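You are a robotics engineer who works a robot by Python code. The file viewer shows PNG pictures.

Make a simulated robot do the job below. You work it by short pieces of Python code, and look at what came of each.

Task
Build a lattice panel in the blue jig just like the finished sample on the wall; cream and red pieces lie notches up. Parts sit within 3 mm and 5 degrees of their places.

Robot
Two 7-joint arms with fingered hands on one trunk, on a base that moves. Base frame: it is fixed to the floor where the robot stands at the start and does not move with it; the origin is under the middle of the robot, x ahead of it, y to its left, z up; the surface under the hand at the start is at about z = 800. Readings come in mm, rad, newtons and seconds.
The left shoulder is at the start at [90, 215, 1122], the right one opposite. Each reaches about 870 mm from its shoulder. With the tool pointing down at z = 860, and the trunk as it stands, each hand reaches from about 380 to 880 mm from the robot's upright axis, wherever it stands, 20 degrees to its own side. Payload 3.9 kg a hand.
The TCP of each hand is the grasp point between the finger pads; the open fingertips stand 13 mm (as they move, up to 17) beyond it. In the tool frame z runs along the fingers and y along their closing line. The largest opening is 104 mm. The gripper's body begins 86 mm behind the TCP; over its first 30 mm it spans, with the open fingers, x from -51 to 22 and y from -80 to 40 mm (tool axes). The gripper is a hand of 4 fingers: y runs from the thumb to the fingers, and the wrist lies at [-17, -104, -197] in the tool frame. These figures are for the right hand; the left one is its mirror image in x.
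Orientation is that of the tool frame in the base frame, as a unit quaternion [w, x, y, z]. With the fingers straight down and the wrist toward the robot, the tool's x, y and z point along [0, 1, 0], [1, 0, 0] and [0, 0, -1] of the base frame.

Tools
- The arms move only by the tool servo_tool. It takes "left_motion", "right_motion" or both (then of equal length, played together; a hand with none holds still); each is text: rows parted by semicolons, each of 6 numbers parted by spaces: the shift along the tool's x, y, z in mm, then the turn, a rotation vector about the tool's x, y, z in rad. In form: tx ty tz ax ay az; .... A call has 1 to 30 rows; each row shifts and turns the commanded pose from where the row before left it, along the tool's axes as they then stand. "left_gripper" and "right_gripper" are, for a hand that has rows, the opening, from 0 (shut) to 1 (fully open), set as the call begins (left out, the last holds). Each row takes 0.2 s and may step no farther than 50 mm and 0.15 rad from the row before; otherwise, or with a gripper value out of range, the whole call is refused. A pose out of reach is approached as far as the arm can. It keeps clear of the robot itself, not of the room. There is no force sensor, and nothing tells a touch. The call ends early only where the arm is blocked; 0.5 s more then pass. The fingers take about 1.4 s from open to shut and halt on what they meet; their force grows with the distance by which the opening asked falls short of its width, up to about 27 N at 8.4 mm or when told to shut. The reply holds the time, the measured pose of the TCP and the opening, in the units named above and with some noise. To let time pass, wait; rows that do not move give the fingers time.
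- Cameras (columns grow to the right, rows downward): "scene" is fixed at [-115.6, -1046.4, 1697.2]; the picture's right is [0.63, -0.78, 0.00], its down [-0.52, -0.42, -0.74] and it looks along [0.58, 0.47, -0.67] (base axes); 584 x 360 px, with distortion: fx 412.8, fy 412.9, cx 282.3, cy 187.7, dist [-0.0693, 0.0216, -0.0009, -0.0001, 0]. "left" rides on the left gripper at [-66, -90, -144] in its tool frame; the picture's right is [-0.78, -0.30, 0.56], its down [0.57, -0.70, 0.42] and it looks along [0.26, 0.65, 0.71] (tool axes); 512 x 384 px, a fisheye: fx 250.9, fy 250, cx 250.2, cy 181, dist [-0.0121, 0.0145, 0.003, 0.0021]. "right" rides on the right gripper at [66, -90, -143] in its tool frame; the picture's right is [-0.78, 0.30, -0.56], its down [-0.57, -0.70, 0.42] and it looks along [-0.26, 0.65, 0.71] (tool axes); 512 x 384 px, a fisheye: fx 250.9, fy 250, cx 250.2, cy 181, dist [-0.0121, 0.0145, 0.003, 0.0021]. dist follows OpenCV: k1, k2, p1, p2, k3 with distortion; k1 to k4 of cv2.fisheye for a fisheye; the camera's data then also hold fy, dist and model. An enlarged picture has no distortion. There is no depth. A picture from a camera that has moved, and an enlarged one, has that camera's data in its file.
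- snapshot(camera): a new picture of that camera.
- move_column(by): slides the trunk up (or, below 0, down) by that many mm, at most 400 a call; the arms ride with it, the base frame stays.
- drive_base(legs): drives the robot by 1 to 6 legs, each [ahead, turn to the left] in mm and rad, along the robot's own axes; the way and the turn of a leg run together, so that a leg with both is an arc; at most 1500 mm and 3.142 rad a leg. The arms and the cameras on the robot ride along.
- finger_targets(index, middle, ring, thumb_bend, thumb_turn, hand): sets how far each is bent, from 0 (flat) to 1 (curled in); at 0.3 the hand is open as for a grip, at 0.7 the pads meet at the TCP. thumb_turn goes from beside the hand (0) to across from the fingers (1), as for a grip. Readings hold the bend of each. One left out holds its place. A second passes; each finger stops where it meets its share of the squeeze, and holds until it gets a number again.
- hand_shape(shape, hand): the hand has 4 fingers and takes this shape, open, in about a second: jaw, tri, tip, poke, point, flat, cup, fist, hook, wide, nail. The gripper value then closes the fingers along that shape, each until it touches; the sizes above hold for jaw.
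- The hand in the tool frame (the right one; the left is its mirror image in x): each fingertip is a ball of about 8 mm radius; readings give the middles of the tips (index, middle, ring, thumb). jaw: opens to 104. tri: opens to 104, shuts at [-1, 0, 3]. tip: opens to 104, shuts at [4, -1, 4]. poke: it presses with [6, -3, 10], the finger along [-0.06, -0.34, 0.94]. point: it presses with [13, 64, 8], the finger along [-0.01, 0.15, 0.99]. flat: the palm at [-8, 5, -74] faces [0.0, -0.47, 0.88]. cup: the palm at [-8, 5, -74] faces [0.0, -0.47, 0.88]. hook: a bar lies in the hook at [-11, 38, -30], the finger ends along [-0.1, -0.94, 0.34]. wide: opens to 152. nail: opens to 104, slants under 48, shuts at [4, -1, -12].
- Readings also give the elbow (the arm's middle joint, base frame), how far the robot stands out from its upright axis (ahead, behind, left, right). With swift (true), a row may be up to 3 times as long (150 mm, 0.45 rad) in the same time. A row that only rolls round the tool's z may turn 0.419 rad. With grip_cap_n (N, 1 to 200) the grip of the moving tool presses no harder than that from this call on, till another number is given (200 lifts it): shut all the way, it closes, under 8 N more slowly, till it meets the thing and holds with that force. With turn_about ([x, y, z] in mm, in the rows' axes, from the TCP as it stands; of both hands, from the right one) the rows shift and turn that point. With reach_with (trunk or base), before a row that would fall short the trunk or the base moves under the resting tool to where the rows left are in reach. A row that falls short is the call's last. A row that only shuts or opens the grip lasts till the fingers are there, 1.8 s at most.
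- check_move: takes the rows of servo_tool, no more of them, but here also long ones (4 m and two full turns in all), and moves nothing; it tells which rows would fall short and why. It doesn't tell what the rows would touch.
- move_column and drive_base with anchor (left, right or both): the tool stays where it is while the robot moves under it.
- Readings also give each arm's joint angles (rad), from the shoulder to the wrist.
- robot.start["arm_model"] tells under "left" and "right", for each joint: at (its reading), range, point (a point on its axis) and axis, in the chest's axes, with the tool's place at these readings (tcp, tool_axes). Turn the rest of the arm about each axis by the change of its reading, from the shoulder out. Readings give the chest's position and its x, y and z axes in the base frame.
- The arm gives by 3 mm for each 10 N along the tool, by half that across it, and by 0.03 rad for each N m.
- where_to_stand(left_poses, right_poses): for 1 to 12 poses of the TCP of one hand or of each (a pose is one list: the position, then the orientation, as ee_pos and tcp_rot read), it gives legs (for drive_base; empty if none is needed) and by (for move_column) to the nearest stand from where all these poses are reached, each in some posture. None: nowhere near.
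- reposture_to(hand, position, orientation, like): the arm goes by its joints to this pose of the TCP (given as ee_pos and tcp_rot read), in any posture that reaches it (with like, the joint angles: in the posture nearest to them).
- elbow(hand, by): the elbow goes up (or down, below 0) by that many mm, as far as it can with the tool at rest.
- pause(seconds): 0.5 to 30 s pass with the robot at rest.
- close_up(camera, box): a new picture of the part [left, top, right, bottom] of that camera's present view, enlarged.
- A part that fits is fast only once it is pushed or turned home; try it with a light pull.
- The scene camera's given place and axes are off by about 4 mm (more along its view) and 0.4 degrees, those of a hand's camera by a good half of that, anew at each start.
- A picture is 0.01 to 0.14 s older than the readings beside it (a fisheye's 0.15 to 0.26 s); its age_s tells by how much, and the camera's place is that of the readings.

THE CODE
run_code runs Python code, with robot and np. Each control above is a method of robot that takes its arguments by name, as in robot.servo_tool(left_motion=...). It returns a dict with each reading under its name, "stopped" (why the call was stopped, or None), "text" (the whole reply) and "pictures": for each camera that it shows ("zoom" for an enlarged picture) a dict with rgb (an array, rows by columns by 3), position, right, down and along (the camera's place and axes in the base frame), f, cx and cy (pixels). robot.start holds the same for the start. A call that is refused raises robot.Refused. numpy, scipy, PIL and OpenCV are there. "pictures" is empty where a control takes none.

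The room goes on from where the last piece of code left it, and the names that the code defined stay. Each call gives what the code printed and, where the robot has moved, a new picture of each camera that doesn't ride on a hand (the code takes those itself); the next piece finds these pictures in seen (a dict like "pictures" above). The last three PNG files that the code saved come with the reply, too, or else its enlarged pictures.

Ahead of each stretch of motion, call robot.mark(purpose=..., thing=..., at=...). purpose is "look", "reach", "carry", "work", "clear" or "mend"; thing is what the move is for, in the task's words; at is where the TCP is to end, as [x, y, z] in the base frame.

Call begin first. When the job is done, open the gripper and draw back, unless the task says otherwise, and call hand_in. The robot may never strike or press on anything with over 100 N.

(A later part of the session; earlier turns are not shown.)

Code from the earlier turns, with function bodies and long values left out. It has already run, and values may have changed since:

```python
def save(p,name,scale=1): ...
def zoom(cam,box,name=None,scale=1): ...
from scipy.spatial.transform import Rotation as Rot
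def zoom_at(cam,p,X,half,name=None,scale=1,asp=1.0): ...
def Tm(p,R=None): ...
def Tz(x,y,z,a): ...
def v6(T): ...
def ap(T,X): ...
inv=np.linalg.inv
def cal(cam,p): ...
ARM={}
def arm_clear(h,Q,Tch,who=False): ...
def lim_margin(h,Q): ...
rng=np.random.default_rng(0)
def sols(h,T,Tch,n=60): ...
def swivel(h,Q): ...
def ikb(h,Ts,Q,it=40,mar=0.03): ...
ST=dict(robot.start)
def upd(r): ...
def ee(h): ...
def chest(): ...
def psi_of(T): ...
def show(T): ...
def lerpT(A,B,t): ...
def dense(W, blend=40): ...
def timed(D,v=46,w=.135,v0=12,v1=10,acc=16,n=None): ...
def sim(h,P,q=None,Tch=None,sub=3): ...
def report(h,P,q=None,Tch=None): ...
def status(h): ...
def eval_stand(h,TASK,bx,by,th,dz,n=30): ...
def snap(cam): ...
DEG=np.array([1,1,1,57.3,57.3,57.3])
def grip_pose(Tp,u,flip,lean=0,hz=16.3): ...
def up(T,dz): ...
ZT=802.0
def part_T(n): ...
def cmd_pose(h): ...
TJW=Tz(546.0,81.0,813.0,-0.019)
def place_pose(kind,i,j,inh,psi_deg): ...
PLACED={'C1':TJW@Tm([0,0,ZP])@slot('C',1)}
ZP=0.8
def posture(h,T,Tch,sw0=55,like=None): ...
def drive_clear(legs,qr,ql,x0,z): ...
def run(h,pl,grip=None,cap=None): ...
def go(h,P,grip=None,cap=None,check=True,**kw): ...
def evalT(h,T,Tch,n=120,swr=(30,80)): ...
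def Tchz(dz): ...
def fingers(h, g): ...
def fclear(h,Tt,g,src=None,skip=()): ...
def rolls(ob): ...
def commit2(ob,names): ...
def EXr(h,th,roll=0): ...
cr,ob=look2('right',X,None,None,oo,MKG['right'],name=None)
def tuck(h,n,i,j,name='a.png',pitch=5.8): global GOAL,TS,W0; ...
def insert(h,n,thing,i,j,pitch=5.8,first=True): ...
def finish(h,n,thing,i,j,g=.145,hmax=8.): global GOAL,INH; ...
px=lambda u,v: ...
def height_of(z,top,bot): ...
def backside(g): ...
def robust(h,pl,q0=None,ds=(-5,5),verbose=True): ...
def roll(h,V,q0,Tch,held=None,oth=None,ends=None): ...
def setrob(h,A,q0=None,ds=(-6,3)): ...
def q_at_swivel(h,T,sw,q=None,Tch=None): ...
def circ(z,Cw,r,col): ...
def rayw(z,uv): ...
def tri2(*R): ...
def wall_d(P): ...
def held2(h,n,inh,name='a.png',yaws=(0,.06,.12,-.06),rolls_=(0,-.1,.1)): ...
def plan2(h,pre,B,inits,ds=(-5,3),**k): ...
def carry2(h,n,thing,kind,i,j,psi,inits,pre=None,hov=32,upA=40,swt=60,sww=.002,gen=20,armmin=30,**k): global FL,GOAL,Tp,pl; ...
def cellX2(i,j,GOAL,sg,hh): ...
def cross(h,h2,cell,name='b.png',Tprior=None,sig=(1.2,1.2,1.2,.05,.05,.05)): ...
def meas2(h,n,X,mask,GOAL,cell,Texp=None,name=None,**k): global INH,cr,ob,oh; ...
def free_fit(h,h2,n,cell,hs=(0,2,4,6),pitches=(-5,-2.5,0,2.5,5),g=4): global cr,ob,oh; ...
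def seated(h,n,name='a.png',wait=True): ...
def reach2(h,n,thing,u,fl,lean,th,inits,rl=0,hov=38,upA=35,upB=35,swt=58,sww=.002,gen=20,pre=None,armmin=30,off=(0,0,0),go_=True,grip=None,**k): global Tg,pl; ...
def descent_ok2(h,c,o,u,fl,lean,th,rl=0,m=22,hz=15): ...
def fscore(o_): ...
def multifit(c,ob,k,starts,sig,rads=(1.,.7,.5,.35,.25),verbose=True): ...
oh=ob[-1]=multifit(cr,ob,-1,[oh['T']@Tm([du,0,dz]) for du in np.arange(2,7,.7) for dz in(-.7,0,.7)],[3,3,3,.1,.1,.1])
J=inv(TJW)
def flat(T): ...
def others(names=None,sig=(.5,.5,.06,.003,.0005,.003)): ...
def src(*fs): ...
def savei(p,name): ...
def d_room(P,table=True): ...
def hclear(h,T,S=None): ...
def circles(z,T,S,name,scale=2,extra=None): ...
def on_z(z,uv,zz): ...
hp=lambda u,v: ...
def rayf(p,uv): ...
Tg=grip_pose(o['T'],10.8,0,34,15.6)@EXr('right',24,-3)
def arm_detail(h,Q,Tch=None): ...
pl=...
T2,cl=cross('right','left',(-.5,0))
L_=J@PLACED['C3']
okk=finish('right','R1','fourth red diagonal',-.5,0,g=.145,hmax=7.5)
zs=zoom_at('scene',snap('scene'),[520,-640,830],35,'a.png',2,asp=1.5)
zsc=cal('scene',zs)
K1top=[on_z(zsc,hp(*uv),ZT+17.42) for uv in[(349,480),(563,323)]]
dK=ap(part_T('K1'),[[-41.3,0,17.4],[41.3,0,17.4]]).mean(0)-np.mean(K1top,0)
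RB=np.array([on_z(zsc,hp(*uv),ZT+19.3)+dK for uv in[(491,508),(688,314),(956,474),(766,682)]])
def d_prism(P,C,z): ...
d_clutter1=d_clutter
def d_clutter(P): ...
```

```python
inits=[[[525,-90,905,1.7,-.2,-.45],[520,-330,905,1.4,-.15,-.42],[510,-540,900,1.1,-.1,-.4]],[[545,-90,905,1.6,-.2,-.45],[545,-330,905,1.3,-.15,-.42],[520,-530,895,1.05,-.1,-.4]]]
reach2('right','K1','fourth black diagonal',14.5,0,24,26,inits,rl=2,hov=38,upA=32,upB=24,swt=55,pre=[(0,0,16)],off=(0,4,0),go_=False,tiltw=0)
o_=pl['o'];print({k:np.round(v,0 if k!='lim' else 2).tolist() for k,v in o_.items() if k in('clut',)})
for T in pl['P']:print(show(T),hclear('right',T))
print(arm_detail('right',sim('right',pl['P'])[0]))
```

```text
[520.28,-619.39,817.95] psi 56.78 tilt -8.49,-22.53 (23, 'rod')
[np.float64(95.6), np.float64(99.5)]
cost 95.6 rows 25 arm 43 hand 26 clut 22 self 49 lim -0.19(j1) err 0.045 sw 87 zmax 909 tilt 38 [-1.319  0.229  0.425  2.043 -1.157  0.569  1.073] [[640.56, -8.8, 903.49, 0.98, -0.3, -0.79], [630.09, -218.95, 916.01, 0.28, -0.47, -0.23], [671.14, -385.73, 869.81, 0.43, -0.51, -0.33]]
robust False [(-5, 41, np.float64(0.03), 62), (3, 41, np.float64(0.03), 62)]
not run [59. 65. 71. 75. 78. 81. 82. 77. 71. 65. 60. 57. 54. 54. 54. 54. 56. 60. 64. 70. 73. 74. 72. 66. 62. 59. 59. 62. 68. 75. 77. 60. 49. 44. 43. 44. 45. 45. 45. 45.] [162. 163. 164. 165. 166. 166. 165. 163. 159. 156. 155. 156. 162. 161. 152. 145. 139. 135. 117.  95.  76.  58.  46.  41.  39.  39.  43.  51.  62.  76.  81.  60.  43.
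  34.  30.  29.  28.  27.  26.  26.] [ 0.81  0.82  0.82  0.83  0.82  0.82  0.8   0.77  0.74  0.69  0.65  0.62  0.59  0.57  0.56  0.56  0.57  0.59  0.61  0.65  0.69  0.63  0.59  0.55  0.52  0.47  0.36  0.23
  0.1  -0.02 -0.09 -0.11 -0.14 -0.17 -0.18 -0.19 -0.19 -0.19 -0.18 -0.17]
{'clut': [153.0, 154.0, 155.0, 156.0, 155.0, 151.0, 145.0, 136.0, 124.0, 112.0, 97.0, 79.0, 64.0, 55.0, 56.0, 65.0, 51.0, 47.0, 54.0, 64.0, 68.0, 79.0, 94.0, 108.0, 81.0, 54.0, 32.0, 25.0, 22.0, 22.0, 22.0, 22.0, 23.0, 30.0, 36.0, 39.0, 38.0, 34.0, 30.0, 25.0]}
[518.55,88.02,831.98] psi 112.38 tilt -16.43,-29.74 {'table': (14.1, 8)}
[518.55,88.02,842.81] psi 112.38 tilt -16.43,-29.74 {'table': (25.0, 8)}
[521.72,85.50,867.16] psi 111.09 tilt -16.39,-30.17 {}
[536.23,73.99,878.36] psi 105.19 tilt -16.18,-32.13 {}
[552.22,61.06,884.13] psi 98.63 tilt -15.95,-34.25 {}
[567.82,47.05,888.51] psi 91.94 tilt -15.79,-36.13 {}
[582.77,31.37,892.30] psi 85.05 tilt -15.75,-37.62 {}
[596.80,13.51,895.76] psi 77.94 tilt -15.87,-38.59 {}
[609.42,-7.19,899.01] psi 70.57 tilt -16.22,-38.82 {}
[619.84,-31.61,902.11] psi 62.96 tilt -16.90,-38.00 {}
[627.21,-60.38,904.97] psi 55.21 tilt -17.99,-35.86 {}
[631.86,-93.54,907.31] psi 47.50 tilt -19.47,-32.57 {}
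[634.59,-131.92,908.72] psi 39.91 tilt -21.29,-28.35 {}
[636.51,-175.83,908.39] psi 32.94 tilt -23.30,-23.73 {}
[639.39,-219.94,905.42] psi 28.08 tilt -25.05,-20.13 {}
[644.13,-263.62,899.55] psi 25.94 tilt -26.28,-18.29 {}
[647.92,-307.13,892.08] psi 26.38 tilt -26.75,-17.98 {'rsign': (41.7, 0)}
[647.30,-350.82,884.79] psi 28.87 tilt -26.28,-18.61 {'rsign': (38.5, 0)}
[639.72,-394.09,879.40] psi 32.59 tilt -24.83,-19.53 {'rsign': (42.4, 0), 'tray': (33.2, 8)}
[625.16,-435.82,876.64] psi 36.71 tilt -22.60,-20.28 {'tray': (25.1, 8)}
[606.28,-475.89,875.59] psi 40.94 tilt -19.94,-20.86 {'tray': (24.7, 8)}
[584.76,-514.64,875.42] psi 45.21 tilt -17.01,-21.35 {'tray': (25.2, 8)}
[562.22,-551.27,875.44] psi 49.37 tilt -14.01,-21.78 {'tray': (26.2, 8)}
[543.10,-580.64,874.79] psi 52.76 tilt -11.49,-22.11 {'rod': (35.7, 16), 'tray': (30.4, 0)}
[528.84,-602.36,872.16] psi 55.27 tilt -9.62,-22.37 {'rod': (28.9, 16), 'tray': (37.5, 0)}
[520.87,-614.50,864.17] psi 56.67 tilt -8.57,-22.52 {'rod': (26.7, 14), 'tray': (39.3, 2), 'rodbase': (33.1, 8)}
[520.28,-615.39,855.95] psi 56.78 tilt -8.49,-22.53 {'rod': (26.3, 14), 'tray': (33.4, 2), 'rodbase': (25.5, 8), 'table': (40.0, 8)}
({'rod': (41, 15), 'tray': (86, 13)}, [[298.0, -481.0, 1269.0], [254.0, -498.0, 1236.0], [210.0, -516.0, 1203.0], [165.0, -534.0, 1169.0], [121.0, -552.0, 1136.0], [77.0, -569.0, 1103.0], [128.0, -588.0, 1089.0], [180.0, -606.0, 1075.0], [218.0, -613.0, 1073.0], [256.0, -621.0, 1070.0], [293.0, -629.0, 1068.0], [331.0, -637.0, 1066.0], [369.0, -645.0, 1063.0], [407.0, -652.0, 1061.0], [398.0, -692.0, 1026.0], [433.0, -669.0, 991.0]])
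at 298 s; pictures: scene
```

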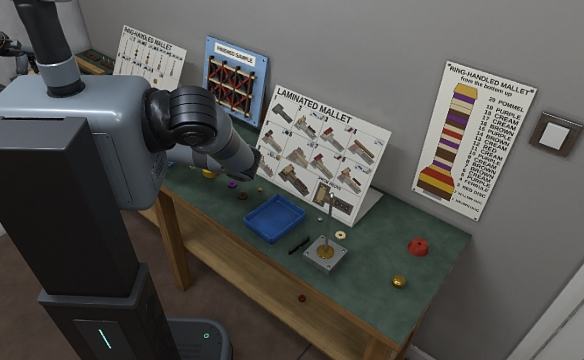

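```python
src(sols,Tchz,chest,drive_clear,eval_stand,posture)
print(ARM['right']['lim'].round(2).tolist());print({k:ST[k] for k in ST if not k.startswith(('right','left'))})
def family(h,T,Tch,n=400):
    L=ARM[h]['lim'];Ts=np.repeat((inv(Tch)@T)[None],n,0);Q0=rng.uniform(L[:,0],L[:,1],(n,7));Q0[:,3]=1.4
    Q,ok=ikb(h,Ts,Q0,40);Q=Q[ok&(Q[:,3]>.3)];w=np.degrees(swivel(h,Q));cl,who=arm_clear(h,Q,Tch,True);lm=lim_margin(h,Q);out=[]
    for s in(-1,1):
        for w0 in range(15,100,10):
            k=np.where((np.abs(w-w0)<5)&(Q[:,5]*s>0))[0]
            if len(k):k=k[np.argmax(lm[k])];out.append('sw%3d cl%4d %-6s lim%5.2f %s'%(w[k],cl[k],who[k][:6],lm[k],Q[k].round(2).tolist()))
    return '\n'.join(out)
print(family('right',Tg,chest()))
```

```text
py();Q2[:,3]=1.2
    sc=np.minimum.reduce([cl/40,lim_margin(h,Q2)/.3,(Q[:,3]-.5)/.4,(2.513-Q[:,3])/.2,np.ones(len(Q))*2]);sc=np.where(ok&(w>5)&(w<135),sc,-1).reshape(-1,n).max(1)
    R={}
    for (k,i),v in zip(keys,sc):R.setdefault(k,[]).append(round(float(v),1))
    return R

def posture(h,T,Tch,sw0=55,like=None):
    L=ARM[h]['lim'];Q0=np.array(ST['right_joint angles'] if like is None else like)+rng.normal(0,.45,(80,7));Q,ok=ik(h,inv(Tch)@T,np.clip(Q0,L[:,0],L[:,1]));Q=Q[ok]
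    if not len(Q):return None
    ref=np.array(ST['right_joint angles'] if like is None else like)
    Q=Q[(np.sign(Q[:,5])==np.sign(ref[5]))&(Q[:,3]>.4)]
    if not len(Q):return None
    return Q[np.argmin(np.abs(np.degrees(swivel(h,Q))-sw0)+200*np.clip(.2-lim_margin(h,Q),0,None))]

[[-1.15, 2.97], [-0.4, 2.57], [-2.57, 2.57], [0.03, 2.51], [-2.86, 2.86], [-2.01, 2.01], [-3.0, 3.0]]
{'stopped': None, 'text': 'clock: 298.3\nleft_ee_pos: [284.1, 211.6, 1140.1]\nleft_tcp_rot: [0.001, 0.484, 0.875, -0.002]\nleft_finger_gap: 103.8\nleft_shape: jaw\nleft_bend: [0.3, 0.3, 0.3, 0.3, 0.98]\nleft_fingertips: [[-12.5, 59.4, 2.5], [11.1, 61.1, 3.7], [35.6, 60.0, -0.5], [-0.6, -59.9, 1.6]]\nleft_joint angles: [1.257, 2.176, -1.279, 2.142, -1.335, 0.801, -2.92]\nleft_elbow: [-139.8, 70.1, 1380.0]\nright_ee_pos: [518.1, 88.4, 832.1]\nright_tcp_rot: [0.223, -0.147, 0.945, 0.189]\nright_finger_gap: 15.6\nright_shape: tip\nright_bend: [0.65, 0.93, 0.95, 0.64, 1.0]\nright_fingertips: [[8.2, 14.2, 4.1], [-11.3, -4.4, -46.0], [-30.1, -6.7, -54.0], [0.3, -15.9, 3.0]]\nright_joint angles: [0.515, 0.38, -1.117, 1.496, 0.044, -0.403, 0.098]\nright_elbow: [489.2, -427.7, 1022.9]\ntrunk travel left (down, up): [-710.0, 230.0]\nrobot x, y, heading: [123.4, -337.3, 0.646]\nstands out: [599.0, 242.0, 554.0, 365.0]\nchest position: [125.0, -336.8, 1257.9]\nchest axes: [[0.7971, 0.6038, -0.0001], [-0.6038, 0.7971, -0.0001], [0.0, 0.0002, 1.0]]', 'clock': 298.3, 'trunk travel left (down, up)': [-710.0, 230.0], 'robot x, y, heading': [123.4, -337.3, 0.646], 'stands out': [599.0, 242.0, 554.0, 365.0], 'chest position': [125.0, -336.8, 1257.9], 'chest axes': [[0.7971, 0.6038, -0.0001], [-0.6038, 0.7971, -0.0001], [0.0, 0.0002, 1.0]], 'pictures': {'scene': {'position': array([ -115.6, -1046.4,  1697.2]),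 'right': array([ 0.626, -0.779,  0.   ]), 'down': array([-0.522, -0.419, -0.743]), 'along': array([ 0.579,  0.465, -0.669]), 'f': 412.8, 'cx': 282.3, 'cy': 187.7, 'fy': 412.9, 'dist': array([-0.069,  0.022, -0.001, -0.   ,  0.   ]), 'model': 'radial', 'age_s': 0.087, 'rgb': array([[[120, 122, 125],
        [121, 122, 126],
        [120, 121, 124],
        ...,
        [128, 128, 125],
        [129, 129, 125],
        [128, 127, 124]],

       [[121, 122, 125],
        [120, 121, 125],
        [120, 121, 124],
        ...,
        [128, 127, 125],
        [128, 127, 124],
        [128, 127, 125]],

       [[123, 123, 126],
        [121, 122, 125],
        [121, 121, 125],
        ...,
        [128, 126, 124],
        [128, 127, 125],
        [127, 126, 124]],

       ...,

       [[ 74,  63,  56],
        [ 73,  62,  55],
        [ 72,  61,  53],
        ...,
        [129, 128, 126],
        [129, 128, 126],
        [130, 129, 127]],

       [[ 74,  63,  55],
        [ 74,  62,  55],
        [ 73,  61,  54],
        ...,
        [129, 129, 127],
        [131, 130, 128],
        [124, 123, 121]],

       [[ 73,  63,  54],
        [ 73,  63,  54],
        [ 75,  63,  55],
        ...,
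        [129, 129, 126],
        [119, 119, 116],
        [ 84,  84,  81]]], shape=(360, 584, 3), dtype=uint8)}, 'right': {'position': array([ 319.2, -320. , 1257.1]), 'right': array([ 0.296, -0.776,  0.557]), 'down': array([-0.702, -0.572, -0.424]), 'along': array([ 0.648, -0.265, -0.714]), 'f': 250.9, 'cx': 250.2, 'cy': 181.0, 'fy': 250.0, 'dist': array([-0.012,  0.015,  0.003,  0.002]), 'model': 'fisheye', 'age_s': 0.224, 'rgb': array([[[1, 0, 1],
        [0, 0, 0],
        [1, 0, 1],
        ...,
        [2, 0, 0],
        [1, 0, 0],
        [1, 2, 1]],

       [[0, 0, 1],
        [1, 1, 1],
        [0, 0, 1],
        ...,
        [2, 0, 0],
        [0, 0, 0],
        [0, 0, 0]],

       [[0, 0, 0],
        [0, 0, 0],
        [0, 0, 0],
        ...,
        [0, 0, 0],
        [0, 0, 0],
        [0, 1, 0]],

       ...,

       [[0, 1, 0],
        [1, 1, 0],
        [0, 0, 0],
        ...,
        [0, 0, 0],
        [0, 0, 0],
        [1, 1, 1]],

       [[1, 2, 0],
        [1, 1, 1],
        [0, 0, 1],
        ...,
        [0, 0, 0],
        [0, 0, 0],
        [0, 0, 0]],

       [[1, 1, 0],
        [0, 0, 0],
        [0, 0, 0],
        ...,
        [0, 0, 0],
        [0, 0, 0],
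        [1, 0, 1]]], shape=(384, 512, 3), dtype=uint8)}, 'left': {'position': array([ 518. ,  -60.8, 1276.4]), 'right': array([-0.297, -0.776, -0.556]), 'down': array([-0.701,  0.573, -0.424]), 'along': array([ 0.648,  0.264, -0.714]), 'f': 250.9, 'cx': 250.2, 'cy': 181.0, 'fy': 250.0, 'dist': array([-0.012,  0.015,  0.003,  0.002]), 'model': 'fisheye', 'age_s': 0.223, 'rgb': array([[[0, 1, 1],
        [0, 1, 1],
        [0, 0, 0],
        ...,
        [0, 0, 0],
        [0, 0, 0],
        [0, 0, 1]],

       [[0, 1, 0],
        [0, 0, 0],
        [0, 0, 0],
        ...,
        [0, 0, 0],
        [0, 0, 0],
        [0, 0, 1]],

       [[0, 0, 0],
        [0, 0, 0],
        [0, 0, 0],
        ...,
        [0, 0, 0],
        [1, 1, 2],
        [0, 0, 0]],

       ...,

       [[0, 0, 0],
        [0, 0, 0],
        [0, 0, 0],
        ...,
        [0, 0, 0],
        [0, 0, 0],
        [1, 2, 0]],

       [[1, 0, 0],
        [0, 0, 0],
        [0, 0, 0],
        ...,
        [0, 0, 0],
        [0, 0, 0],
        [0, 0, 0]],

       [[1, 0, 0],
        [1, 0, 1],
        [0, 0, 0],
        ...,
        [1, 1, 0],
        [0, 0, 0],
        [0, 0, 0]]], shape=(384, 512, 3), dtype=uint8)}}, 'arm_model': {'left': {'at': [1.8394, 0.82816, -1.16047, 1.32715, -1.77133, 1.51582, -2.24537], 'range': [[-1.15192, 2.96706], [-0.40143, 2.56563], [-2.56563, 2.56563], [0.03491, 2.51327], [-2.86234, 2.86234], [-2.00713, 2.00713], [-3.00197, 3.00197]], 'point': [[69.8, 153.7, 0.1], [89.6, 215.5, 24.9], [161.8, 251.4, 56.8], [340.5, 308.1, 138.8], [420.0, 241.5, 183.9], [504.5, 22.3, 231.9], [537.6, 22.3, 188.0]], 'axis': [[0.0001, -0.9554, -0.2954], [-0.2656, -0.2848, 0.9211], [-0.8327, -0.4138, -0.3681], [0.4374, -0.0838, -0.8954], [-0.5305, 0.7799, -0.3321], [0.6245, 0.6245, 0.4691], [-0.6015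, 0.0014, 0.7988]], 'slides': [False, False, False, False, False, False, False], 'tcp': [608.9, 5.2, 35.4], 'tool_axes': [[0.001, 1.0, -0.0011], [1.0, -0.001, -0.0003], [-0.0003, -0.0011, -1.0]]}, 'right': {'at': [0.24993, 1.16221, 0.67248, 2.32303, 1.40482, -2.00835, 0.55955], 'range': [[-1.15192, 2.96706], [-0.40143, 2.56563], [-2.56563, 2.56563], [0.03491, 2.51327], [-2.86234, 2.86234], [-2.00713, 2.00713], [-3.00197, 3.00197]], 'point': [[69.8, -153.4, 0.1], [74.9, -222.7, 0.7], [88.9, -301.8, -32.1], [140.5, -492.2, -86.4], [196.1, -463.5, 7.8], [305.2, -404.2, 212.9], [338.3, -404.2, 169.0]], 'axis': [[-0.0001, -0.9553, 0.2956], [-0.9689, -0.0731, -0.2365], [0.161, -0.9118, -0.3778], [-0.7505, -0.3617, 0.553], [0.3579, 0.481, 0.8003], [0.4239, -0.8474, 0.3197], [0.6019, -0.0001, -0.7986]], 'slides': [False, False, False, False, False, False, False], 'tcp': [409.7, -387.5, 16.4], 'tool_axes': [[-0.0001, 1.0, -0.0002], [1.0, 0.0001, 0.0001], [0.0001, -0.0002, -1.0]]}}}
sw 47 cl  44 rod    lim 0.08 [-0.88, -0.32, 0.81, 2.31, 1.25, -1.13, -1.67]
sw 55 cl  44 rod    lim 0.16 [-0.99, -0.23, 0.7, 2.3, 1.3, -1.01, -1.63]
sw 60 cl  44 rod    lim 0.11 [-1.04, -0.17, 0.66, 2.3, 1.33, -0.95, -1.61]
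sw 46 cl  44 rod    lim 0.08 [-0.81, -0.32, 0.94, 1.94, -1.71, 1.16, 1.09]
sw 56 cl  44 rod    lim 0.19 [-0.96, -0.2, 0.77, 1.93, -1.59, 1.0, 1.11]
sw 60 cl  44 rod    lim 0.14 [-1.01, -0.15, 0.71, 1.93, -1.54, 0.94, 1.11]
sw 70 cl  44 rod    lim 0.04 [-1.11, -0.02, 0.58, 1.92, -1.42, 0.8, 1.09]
at 298 s; pictures: none, as the robot has not moved
```

```python
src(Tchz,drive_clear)
inh=inv(Tg)@part_T('K1');Tp_,f_=place_pose('K',-.5,0,inh,20)
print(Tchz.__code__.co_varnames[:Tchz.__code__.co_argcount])
def Tch_at(x,y,th,z):return Tz(x,y,z,th)
print(v6(inv(Tch_at(124.5,-337,.647,1257.9))@chest())*DEG)
for th in(.4,.25,.1,0):
    Tc=Tch_at(124.5,-337,th,1258);print('heading',th,'pick');print(family('right',Tg,Tc));print(' place');print(family('right',Tp_,Tc))
```

```text
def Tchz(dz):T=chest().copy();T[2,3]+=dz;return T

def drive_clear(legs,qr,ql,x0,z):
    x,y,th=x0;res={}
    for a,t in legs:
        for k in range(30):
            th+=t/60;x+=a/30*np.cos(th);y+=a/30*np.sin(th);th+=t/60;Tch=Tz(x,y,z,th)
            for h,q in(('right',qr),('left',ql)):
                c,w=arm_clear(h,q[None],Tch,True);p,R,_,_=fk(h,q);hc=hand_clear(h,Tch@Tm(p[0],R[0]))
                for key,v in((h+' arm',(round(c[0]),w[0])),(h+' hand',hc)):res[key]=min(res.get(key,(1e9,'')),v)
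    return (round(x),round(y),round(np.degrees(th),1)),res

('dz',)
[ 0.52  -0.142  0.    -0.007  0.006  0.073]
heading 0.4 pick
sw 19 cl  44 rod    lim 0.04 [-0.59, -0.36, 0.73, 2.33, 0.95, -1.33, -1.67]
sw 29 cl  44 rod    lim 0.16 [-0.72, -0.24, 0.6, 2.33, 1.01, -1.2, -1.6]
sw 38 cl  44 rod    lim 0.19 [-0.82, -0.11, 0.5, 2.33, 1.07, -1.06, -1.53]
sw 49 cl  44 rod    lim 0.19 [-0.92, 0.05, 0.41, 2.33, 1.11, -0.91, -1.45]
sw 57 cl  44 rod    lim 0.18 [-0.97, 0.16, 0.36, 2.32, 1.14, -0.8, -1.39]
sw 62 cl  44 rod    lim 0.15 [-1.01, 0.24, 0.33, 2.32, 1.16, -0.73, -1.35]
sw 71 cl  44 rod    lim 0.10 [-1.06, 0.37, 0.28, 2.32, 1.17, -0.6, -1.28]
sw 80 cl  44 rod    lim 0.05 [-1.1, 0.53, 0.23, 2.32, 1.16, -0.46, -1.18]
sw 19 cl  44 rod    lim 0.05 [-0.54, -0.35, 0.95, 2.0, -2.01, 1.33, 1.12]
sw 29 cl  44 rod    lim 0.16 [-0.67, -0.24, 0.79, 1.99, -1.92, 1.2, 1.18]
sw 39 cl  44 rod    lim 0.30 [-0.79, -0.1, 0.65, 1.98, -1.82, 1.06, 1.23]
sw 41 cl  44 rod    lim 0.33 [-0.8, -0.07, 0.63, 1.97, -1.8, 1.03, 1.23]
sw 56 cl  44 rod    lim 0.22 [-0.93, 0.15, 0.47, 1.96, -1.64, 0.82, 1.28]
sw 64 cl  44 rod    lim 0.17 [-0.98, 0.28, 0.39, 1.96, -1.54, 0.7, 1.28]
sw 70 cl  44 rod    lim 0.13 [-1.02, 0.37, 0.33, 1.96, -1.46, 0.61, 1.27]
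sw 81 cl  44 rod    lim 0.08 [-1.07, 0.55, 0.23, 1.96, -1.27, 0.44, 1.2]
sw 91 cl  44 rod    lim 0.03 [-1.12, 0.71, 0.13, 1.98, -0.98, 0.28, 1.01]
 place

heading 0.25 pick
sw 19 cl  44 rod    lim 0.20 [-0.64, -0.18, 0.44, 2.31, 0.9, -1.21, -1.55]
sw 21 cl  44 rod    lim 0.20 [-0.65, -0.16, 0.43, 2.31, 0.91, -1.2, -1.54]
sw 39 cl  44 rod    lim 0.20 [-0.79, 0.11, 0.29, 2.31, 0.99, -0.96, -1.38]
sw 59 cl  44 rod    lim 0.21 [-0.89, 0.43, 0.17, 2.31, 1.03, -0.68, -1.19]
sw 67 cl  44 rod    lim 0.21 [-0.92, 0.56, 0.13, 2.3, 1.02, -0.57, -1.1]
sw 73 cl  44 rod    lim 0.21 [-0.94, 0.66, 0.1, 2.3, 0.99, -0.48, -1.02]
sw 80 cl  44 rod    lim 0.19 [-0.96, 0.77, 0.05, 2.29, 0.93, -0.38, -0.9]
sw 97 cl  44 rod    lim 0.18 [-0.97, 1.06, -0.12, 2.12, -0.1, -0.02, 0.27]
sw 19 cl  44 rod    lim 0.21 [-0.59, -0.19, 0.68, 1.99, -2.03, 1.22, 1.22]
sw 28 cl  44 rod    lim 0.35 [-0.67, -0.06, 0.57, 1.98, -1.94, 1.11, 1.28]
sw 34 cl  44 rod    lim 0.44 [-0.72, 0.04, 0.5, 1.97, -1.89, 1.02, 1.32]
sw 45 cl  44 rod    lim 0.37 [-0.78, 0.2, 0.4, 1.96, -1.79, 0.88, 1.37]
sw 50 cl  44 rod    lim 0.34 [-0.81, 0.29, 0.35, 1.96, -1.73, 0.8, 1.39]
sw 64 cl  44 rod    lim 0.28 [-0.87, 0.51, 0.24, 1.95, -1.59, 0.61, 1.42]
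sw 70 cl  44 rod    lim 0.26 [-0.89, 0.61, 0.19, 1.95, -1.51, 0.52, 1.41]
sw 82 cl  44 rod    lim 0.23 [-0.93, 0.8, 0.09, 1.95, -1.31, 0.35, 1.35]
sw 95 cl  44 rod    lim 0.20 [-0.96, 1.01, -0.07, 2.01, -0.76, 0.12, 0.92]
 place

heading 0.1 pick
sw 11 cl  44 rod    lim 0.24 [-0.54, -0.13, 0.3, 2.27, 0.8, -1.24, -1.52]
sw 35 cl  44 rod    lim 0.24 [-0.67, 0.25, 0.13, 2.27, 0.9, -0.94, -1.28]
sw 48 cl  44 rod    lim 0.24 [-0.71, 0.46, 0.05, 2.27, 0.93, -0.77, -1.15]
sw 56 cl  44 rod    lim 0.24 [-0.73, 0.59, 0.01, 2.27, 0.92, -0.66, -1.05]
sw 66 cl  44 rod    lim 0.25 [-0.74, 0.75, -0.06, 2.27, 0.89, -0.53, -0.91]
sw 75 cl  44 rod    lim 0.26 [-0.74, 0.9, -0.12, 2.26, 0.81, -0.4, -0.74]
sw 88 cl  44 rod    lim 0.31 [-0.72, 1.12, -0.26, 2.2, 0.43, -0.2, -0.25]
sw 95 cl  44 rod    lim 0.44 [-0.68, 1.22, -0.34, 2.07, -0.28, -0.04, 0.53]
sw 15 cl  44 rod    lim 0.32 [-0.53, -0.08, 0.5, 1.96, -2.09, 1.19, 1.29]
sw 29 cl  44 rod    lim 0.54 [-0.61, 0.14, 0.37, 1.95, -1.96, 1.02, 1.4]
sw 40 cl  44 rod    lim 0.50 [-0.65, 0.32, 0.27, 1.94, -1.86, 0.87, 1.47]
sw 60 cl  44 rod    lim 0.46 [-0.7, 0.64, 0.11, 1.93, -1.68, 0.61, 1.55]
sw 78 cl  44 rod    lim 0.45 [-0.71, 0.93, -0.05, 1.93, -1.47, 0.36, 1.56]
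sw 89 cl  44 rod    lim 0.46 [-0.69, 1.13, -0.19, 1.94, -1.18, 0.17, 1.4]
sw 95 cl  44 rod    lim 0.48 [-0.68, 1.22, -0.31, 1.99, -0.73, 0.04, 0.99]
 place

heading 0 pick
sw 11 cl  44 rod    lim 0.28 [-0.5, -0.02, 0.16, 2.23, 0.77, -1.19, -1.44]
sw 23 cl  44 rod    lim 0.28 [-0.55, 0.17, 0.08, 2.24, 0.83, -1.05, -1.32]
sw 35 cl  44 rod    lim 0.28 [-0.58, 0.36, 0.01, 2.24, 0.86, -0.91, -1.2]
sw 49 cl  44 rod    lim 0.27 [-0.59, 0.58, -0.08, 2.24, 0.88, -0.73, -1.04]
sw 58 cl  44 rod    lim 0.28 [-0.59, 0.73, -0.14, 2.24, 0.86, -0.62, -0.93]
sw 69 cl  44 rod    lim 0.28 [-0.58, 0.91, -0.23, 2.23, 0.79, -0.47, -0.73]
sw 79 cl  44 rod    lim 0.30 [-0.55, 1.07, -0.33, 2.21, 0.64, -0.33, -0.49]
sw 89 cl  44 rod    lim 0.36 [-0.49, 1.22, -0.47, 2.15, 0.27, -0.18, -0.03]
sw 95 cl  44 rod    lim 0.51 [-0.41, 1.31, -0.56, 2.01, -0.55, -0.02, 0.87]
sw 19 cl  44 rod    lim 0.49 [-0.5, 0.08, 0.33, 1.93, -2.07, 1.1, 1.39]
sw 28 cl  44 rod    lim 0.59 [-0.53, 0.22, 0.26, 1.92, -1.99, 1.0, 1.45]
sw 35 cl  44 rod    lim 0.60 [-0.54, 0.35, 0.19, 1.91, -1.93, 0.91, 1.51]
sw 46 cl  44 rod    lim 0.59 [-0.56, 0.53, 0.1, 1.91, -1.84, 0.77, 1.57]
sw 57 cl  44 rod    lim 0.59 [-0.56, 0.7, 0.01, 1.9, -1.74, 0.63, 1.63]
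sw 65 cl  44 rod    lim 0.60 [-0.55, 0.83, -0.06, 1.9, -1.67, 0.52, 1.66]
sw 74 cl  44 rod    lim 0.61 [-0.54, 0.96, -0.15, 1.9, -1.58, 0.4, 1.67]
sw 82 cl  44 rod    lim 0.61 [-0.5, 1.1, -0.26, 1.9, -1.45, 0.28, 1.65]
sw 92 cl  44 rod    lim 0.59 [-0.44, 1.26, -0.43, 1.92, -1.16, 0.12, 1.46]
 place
at 298 s; pictures: none, as the robot has not moved
```

```python
print(show(Tp_))
for st in[(124.5,-337,.647,1258),(124.5,-337,.85,1258),(130,390,-.63,1258),(130,390,-.63,1150),(130,300,-.4,1258)]:
    print('stand',st);print(family('right',Tp_,Tch_at(*st)))
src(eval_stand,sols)
pl_=snap('left');save(pl_,'a.png',2);ps=snap('scene');zs=zoom('scene',[0,0,200,200],'b.png',2)
```

```text
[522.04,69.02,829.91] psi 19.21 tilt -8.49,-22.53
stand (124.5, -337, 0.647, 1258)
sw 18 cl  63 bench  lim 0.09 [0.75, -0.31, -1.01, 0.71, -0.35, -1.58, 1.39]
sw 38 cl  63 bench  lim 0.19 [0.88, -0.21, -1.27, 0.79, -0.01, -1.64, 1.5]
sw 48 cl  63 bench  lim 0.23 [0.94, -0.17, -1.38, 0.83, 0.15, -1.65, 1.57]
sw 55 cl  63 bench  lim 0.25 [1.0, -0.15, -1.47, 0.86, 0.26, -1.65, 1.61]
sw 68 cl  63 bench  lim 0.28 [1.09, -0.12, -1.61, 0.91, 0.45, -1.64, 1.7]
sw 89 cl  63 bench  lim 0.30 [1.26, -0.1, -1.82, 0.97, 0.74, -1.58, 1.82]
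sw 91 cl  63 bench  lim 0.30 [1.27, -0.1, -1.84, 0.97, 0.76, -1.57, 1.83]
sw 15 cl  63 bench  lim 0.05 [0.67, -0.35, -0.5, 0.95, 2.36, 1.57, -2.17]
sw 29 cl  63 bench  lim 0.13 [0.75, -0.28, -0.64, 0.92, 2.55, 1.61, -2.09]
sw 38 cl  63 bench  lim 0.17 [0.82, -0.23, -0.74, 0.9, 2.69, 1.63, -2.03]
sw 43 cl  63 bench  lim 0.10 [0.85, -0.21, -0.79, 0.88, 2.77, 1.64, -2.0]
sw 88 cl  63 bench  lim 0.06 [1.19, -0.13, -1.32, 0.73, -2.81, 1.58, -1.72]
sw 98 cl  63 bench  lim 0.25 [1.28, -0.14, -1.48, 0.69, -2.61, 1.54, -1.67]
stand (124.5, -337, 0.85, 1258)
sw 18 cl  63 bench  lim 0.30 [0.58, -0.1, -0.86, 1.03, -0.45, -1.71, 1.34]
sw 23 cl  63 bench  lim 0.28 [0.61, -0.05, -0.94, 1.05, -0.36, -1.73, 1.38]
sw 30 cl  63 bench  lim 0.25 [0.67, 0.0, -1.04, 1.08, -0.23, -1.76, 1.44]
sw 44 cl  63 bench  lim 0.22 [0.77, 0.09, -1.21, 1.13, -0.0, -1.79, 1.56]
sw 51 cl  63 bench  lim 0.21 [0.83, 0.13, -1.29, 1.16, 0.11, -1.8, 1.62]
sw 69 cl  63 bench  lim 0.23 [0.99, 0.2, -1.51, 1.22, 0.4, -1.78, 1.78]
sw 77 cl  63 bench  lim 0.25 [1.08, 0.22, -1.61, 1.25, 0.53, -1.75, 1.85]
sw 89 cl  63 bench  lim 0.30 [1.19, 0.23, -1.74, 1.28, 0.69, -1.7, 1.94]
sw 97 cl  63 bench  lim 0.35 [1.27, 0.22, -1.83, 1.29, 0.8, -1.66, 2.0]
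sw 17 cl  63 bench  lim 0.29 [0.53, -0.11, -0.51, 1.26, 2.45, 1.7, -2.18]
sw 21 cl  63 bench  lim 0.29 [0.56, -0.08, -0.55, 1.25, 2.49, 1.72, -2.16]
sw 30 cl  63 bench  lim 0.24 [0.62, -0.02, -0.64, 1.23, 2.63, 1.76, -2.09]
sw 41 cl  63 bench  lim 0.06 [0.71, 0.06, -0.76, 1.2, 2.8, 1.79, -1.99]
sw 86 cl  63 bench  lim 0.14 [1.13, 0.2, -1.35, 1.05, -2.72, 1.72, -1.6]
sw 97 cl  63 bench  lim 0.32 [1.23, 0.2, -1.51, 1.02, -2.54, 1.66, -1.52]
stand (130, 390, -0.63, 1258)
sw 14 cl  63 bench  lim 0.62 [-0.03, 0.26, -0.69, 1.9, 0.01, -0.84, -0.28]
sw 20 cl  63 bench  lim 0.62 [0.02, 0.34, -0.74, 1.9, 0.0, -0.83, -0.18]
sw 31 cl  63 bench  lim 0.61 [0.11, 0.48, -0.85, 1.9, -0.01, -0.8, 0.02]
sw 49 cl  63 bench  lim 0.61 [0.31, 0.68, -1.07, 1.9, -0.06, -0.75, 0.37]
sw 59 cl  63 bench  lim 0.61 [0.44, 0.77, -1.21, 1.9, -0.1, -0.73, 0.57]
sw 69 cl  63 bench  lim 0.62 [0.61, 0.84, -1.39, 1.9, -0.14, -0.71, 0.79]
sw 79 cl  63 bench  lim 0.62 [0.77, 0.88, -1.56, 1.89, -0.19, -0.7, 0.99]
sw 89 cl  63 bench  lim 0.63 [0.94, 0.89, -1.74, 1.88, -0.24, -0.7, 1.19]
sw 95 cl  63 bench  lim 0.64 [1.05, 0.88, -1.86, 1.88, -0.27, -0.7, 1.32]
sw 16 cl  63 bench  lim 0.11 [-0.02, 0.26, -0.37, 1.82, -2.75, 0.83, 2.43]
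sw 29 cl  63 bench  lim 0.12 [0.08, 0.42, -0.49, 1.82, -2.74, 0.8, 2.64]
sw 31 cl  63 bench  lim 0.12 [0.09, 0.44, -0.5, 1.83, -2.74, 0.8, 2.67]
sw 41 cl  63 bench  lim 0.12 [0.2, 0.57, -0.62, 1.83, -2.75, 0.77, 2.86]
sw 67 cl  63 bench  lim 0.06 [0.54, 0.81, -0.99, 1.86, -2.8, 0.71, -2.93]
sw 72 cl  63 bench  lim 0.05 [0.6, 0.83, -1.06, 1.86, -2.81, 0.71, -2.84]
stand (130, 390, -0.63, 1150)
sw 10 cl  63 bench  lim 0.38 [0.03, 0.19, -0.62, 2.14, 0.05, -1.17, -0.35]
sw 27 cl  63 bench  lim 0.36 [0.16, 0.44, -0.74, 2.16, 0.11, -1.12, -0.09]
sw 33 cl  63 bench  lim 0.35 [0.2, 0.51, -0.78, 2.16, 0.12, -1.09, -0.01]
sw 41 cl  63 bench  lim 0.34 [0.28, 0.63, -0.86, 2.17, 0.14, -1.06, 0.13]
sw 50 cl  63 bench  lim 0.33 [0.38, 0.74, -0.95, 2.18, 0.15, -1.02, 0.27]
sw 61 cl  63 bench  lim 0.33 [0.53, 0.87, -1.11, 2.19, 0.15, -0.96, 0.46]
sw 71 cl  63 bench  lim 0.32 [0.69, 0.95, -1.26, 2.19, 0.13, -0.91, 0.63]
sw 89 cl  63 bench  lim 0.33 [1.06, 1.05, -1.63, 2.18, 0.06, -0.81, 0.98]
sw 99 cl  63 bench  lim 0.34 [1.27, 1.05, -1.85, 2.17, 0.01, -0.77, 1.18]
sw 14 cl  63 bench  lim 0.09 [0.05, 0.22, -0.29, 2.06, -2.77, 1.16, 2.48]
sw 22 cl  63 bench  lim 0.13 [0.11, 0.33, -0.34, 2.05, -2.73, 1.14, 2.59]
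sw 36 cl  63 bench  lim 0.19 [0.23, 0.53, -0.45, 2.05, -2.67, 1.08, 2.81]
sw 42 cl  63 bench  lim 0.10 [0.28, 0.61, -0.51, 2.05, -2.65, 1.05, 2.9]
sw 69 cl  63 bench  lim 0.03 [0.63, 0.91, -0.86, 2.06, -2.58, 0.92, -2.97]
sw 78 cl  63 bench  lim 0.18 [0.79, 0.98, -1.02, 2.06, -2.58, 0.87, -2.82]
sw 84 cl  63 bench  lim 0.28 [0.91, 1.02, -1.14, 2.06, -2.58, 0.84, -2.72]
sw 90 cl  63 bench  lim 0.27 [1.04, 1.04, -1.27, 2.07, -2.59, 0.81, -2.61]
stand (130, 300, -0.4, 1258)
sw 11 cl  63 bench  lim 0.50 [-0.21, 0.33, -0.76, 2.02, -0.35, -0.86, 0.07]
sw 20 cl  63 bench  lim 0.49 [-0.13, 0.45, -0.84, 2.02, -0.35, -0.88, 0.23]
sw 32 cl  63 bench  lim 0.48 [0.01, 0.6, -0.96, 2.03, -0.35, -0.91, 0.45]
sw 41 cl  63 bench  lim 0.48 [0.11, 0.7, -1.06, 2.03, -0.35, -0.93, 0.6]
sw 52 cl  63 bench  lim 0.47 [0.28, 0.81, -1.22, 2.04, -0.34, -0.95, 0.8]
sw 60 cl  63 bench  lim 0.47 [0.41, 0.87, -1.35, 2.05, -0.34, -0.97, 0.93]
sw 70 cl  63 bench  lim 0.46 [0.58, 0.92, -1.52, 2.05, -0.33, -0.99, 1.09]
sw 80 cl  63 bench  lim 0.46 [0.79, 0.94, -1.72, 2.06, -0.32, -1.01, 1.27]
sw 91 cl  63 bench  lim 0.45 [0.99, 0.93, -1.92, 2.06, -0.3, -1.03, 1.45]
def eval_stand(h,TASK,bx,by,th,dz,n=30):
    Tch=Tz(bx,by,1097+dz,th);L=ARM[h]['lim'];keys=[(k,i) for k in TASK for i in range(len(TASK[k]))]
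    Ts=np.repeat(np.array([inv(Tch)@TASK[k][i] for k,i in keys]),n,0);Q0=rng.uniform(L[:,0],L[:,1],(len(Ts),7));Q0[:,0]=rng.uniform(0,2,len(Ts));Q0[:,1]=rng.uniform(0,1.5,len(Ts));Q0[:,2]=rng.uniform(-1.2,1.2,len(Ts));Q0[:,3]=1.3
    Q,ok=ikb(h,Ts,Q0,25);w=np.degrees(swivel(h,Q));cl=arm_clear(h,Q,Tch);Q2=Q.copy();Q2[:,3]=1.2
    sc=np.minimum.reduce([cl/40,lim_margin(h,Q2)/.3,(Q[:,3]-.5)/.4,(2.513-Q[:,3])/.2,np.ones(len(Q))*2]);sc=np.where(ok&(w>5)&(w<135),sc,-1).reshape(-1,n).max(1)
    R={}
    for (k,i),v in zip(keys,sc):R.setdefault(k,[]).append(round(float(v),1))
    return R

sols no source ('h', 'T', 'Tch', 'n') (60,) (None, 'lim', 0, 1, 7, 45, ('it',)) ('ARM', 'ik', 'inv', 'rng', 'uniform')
at 298 s; pictures: a.png, b.png
```

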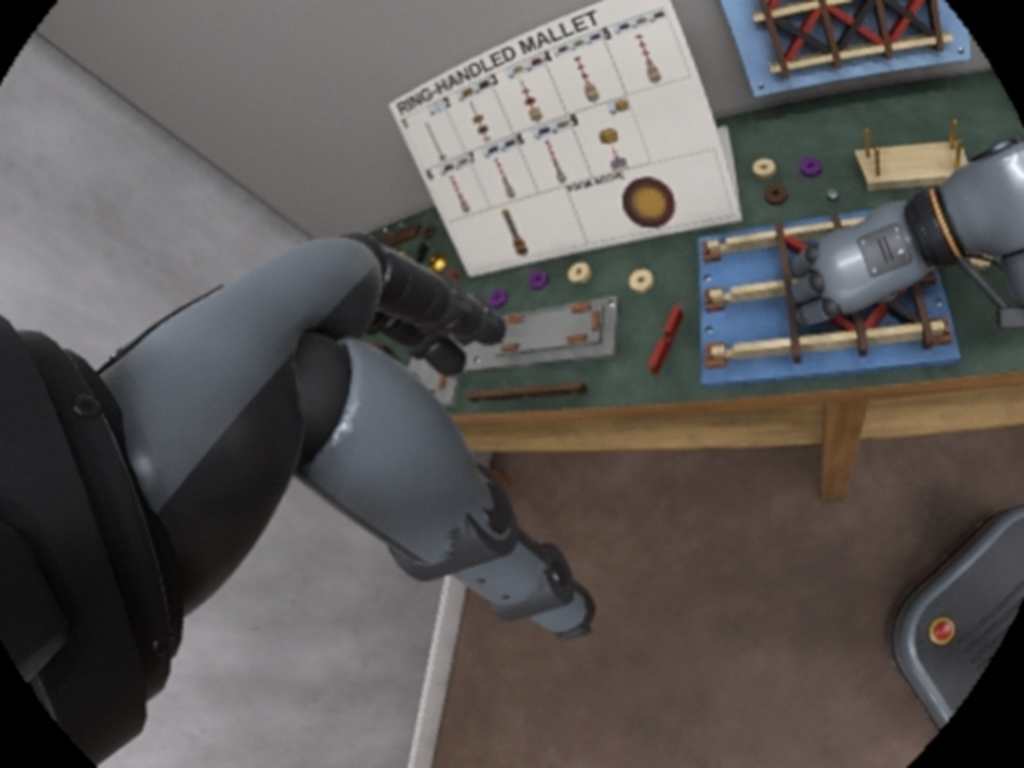

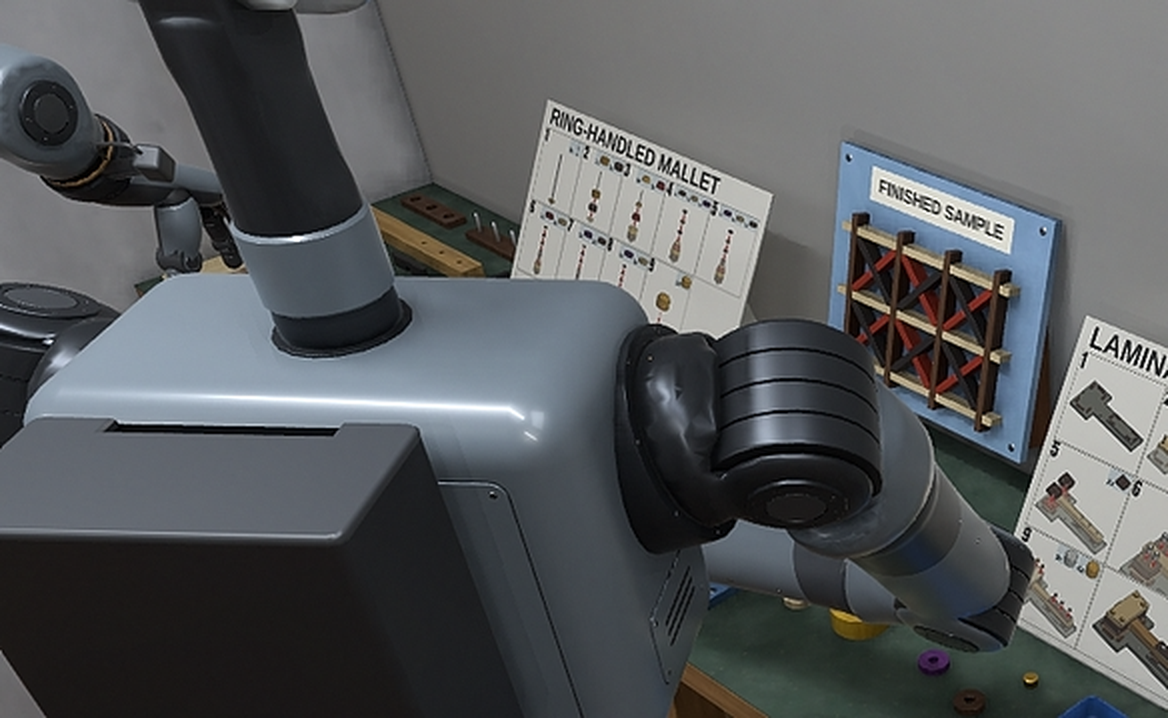

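```python
bx,by,bth=ST['robot x, y, heading'];qr=np.array(ST['right_joint angles']);ql=np.array(ST['left_joint angles'])
def turnT(d,x=None,y=None):
    x=bx if x is None else x;y=by if y is None else y;return Tz(x,y,0,d)@Tm([-x,-y,0])
Hov=Tm([0,4,0])@up(Tg,38);A=cmd_pose('right');res={}
for d in(-.4,-.55,-.65):
    W=Tm([25,110,45])@Hov;W[:3,:3]=Rot.from_rotvec([0,0,.12]).as_matrix()@W[:3,:3];A1=turnT(-d)@W
    mid=lerpT(A,A1,.5);mid[2,3]=905
    D1=dense([A,up(A,16),Tm([4,-8,58])@lerpT(A,A1,.0),mid,A1],30);P1=timed(D1,v0=7,v1=10);Q1=sim('right',P1,qr,chest(),sub=2)[0]
    Tc=turnT(d)@chest();D2=dense([W,up(Hov,22),Hov],15);P2=timed(D2+[Tg],v0=10,v1=8);Q2=sim('right',P2,Q1[-1],Tc,sub=2)[0]
    print(d,show(A1),'rows',len(P1),'arm',arm_clear('right',Q1,chest()).min().round(),'lim',lim_margin('right',Q1).min().round(2),Q1[-1].round(2),'sw',np.degrees(swivel('right',Q1[-1:])).round())
    print('   ',drive_clear([[0,d]],Q1[-1],ql,(bx,by,bth),1258))
    print('    then arm',arm_clear('right',Q2,Tc).min().round(),'lim',lim_margin('right',Q2).min().round(2),Q2[-1].round(2),'sw',np.degrees(swivel('right',Q2[-1:])).round(),min((min((v[0],k) for k,v in hclear('right',T).items()) if hclear('right',T) else (99,'')) for T in P1[3:]));res[d]=(P1,W)
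```

```text
-0.4 [577.43,-327.84,900.95] psi 86.57 tilt -8.49,-22.53 rows 15 arm 14.0 lim 0.1 [-0.79  1.35 -0.21  2.41 -0.14 -0.31  0.51] sw [92.]
    ((123, -337, np.float64(14.1)), {'right arm': (80, 'rod'), 'right hand': (88, 'rod'), 'left arm': (392, 'bench'), 'left hand': (299, 'lsign')})
    then arm 45.0 lim 0.03 [-0.96  1.05 -0.11  2.06 -0.42  0.04  0.59] sw [97.] (99, '')
-0.55 [570.92,-260.10,900.95] psi 95.17 tilt -8.49,-22.53 rows 13 arm 21.0 lim 0.11 [-0.33  1.41 -0.58  2.4   0.01 -0.38  0.42] sw [88.]
    ((123, -337, np.float64(5.5)), {'right arm': (66, 'rod'), 'right hand': (89, 'rod'), 'left arm': (357, 'wall'), 'left hand': (266, 'sample')})
    then arm 45.0 lim 0.13 [-0.69  1.21 -0.34  2.1  -0.14 -0.07  0.38] sw [94.] (99, '')
-0.65 [560.98,-215.80,900.95] psi 100.90 tilt -8.49,-22.53 rows 12 arm 29.0 lim 0.13 [-0.04  1.37 -0.8   2.38  0.13 -0.44  0.3 ] sw [84.]
    ((123, -337, np.float64(-0.2)), {'right arm': (59, 'rod'), 'right hand': (89, 'rod'), 'left arm': (318, 'wall'), 'left hand': (232, 'sample')})
    then arm 45.0 lim 0.14 [-0.45  1.28 -0.54  2.1  -0.06 -0.11  0.34] sw [93.] (99, '')
at 298 s; pictures: scene
```

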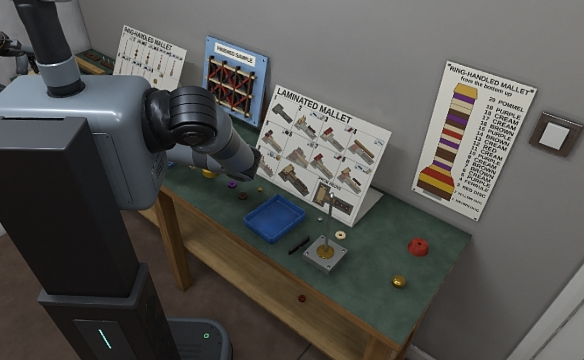

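```python
def arc(st,a,t):
    x,y,th=st
    for k in range(60):th+=t/120;x+=a/60*np.cos(th);y+=a/60*np.sin(th);th+=t/120
    return x,y,th
A1=Tm([4,-8,72])@A;P1=timed(dense([A,up(A,18),A1],10),v0=7,v1=10);Q1=sim('right',P1,qr,chest(),sub=2)[0];print(len(P1),Q1[-1].round(2),np.degrees(swivel('right',Q1[-1:])))
for a,d in[(-60,-.65),(-110,-.65),(-110,-.8),(-160,-.65),(-160,-.8),(-110,-.95)]:
    st=arc((bx,by,bth),a,d);Tc=Tch_at(*st,1257.9);W=Tc@inv(Tch_at(bx,by,bth,1257.9))@A1
    V=Tm([8,70,45])@Hov;D2=dense([W,V,up(Hov,20),Hov],20);P2=timed(D2+[Tg],v0=10,v1=8);Q2=sim('right',P2,Q1[-1],Tc,sub=2)[0]
    print(a,d,np.round(st,2),show(W));print('   ',drive_clear([[a,d]],Q1[-1],ql,(bx,by,bth),1258)[1])
    print('    then arm',arm_clear('right',Q2,Tc).min().round(),'lim',lim_margin('right',Q2).min().round(2),Q2[-1].round(2),'sw',np.degrees(swivel('right',Q2[-1:])).round(),min((min((v[0],k) for k,v in hclear('right',T).items()) if hclear('right',T) else (99,'')) for T in P2[:-6]))
```

```text
6 [ 0.6   0.51 -1.12  1.73  0.16 -0.56  0.11] [51.155]
-60 -0.65 [  67.46 -355.9    -0.  ] [637.77,-265.24,903.98] psi 75.14 tilt -16.43,-29.74
    {'right arm': (68, 'rod'), 'right hand': (63, 'rsign'), 'left arm': (374, 'wall'), 'left hand': (285, 'sample')}
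    then arm 45.0 lim 0.22 [-0.14  1.26 -0.73  2.03  0.12 -0.2   0.26] sw [88.] (99, '')
-110 -0.65 [  20.85 -371.4    -0.  ] [591.16,-280.74,903.98] psi 75.14 tilt -16.43,-29.74
    {'right arm': (77, 'rod'), 'right hand': (100, 'rsign'), 'left arm': (392, 'bench'), 'left hand': (329, 'sample')}
    then arm 45.0 lim 0.33 [ 0.08  1.2  -0.85  1.95  0.27 -0.25  0.18] sw [85.] (99, '')
-110 -0.8 [  19.53 -363.38   -0.15] [596.99,-358.96,903.98] psi 66.54 tilt -16.43,-29.74
    {'right arm': (74, 'rod'), 'right hand': (85, 'rsign'), 'left arm': (371, 'wall'), 'left hand': (288, 'sample')}
    then arm 45.0 lim 0.42 [ 0.36  1.11 -1.06  1.89  0.46 -0.29  0.01] sw [82.] (99, '')
-160 -0.65 [ -25.77 -386.9    -0.  ] [544.54,-296.24,903.98] psi 75.14 tilt -16.43,-29.74
    {'right arm': (84, 'rod'), 'right hand': (133, 'rsign'), 'left arm': (397, 'bench'), 'left hand': (374, 'sample')}
    then arm 45.0 lim 0.46 [ 0.26  1.13 -0.94  1.85  0.4  -0.29  0.1 ] sw [82.] (99, '')
-160 -0.8 [ -27.68 -375.23   -0.15] [549.78,-370.82,903.98] psi 66.54 tilt -16.43,-29.74
    {'right arm': (80, 'rod'), 'right hand': (114, 'rsign'), 'left arm': (392, 'bench'), 'left hand': (332, 'sample')}
    then arm 45.0 lim 0.56 [ 0.51  1.01 -1.13  1.76  0.58 -0.3  -0.05] sw [81.] (99, '')
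-110 -0.95 [  19.03 -355.32   -0.3 ] [590.67,-437.25,903.98] psi 57.95 tilt -16.43,-29.74
    {'right arm': (71, 'rod'), 'right hand': (75, 'rsign'), 'left arm': (330, 'wall'), 'left hand': (249, 'rsign')}
    then arm 45.0 lim 0.52 [ 0.6   0.98 -1.24  1.8   0.63 -0.3  -0.13] sw [82.] (99, '')
at 298 s; pictures: none, as the robot has not moved
```

```python
robot.mark(purpose='reach',thing='fourth black diagonal',at=[float(v) for v in Tg[:3,3]])
go('right',P1,None);upd(robot.drive_base(legs=[[-110,-.8]]));print(ST['stopped'],ST['robot x, y, heading'],ST['chest position']);status('right');status('left')
A=cmd_pose('right');print(show(A),show(ee('right')))
V=Tm([8,70,45])@Hov;D2=dense([A,V,up(Hov,20),Hov],25);P2=timed(D2,v0=10,v1=8);Q2=report('right',P2);print([hclear('right',T) for T in P2]);print(arm_detail('right',Q2))
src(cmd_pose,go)
```

```text
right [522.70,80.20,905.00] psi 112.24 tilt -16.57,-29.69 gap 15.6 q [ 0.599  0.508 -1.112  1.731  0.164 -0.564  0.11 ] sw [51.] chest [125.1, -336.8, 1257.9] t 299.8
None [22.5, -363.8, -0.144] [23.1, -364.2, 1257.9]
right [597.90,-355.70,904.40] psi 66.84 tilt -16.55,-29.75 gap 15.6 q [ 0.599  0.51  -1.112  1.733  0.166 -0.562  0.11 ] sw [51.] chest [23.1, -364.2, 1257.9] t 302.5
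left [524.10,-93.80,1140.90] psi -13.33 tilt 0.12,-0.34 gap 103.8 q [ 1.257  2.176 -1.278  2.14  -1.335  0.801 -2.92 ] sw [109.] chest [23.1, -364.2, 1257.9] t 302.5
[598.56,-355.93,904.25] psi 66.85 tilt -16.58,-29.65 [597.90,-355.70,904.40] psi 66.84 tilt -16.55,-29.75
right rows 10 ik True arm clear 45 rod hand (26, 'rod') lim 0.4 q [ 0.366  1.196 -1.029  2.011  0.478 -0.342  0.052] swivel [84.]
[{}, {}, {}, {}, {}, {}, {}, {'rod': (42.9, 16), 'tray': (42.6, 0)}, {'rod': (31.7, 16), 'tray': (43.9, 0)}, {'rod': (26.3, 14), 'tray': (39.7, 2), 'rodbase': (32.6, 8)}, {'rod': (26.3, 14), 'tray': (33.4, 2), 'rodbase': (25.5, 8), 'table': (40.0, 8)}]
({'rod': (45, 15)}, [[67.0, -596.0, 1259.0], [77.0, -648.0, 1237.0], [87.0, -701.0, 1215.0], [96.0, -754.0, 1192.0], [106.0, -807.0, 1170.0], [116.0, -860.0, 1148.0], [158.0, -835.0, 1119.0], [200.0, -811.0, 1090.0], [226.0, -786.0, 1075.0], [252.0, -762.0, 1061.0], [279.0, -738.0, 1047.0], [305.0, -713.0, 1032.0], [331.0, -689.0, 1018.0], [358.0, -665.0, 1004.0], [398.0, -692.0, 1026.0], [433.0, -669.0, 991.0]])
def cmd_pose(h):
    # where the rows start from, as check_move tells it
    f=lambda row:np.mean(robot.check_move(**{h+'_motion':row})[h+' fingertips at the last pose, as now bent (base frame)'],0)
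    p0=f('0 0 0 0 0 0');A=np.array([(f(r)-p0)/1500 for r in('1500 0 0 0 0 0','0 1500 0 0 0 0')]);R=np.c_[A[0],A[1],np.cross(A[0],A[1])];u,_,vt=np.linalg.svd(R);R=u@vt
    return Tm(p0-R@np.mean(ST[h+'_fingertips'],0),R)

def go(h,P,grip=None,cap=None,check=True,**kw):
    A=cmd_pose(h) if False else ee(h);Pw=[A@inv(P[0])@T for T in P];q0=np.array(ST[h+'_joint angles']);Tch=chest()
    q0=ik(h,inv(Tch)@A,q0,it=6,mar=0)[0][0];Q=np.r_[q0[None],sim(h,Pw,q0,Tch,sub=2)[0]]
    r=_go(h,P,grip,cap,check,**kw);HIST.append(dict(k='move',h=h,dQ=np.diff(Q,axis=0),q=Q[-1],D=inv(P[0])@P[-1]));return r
at 303 s; pictures: scene
```

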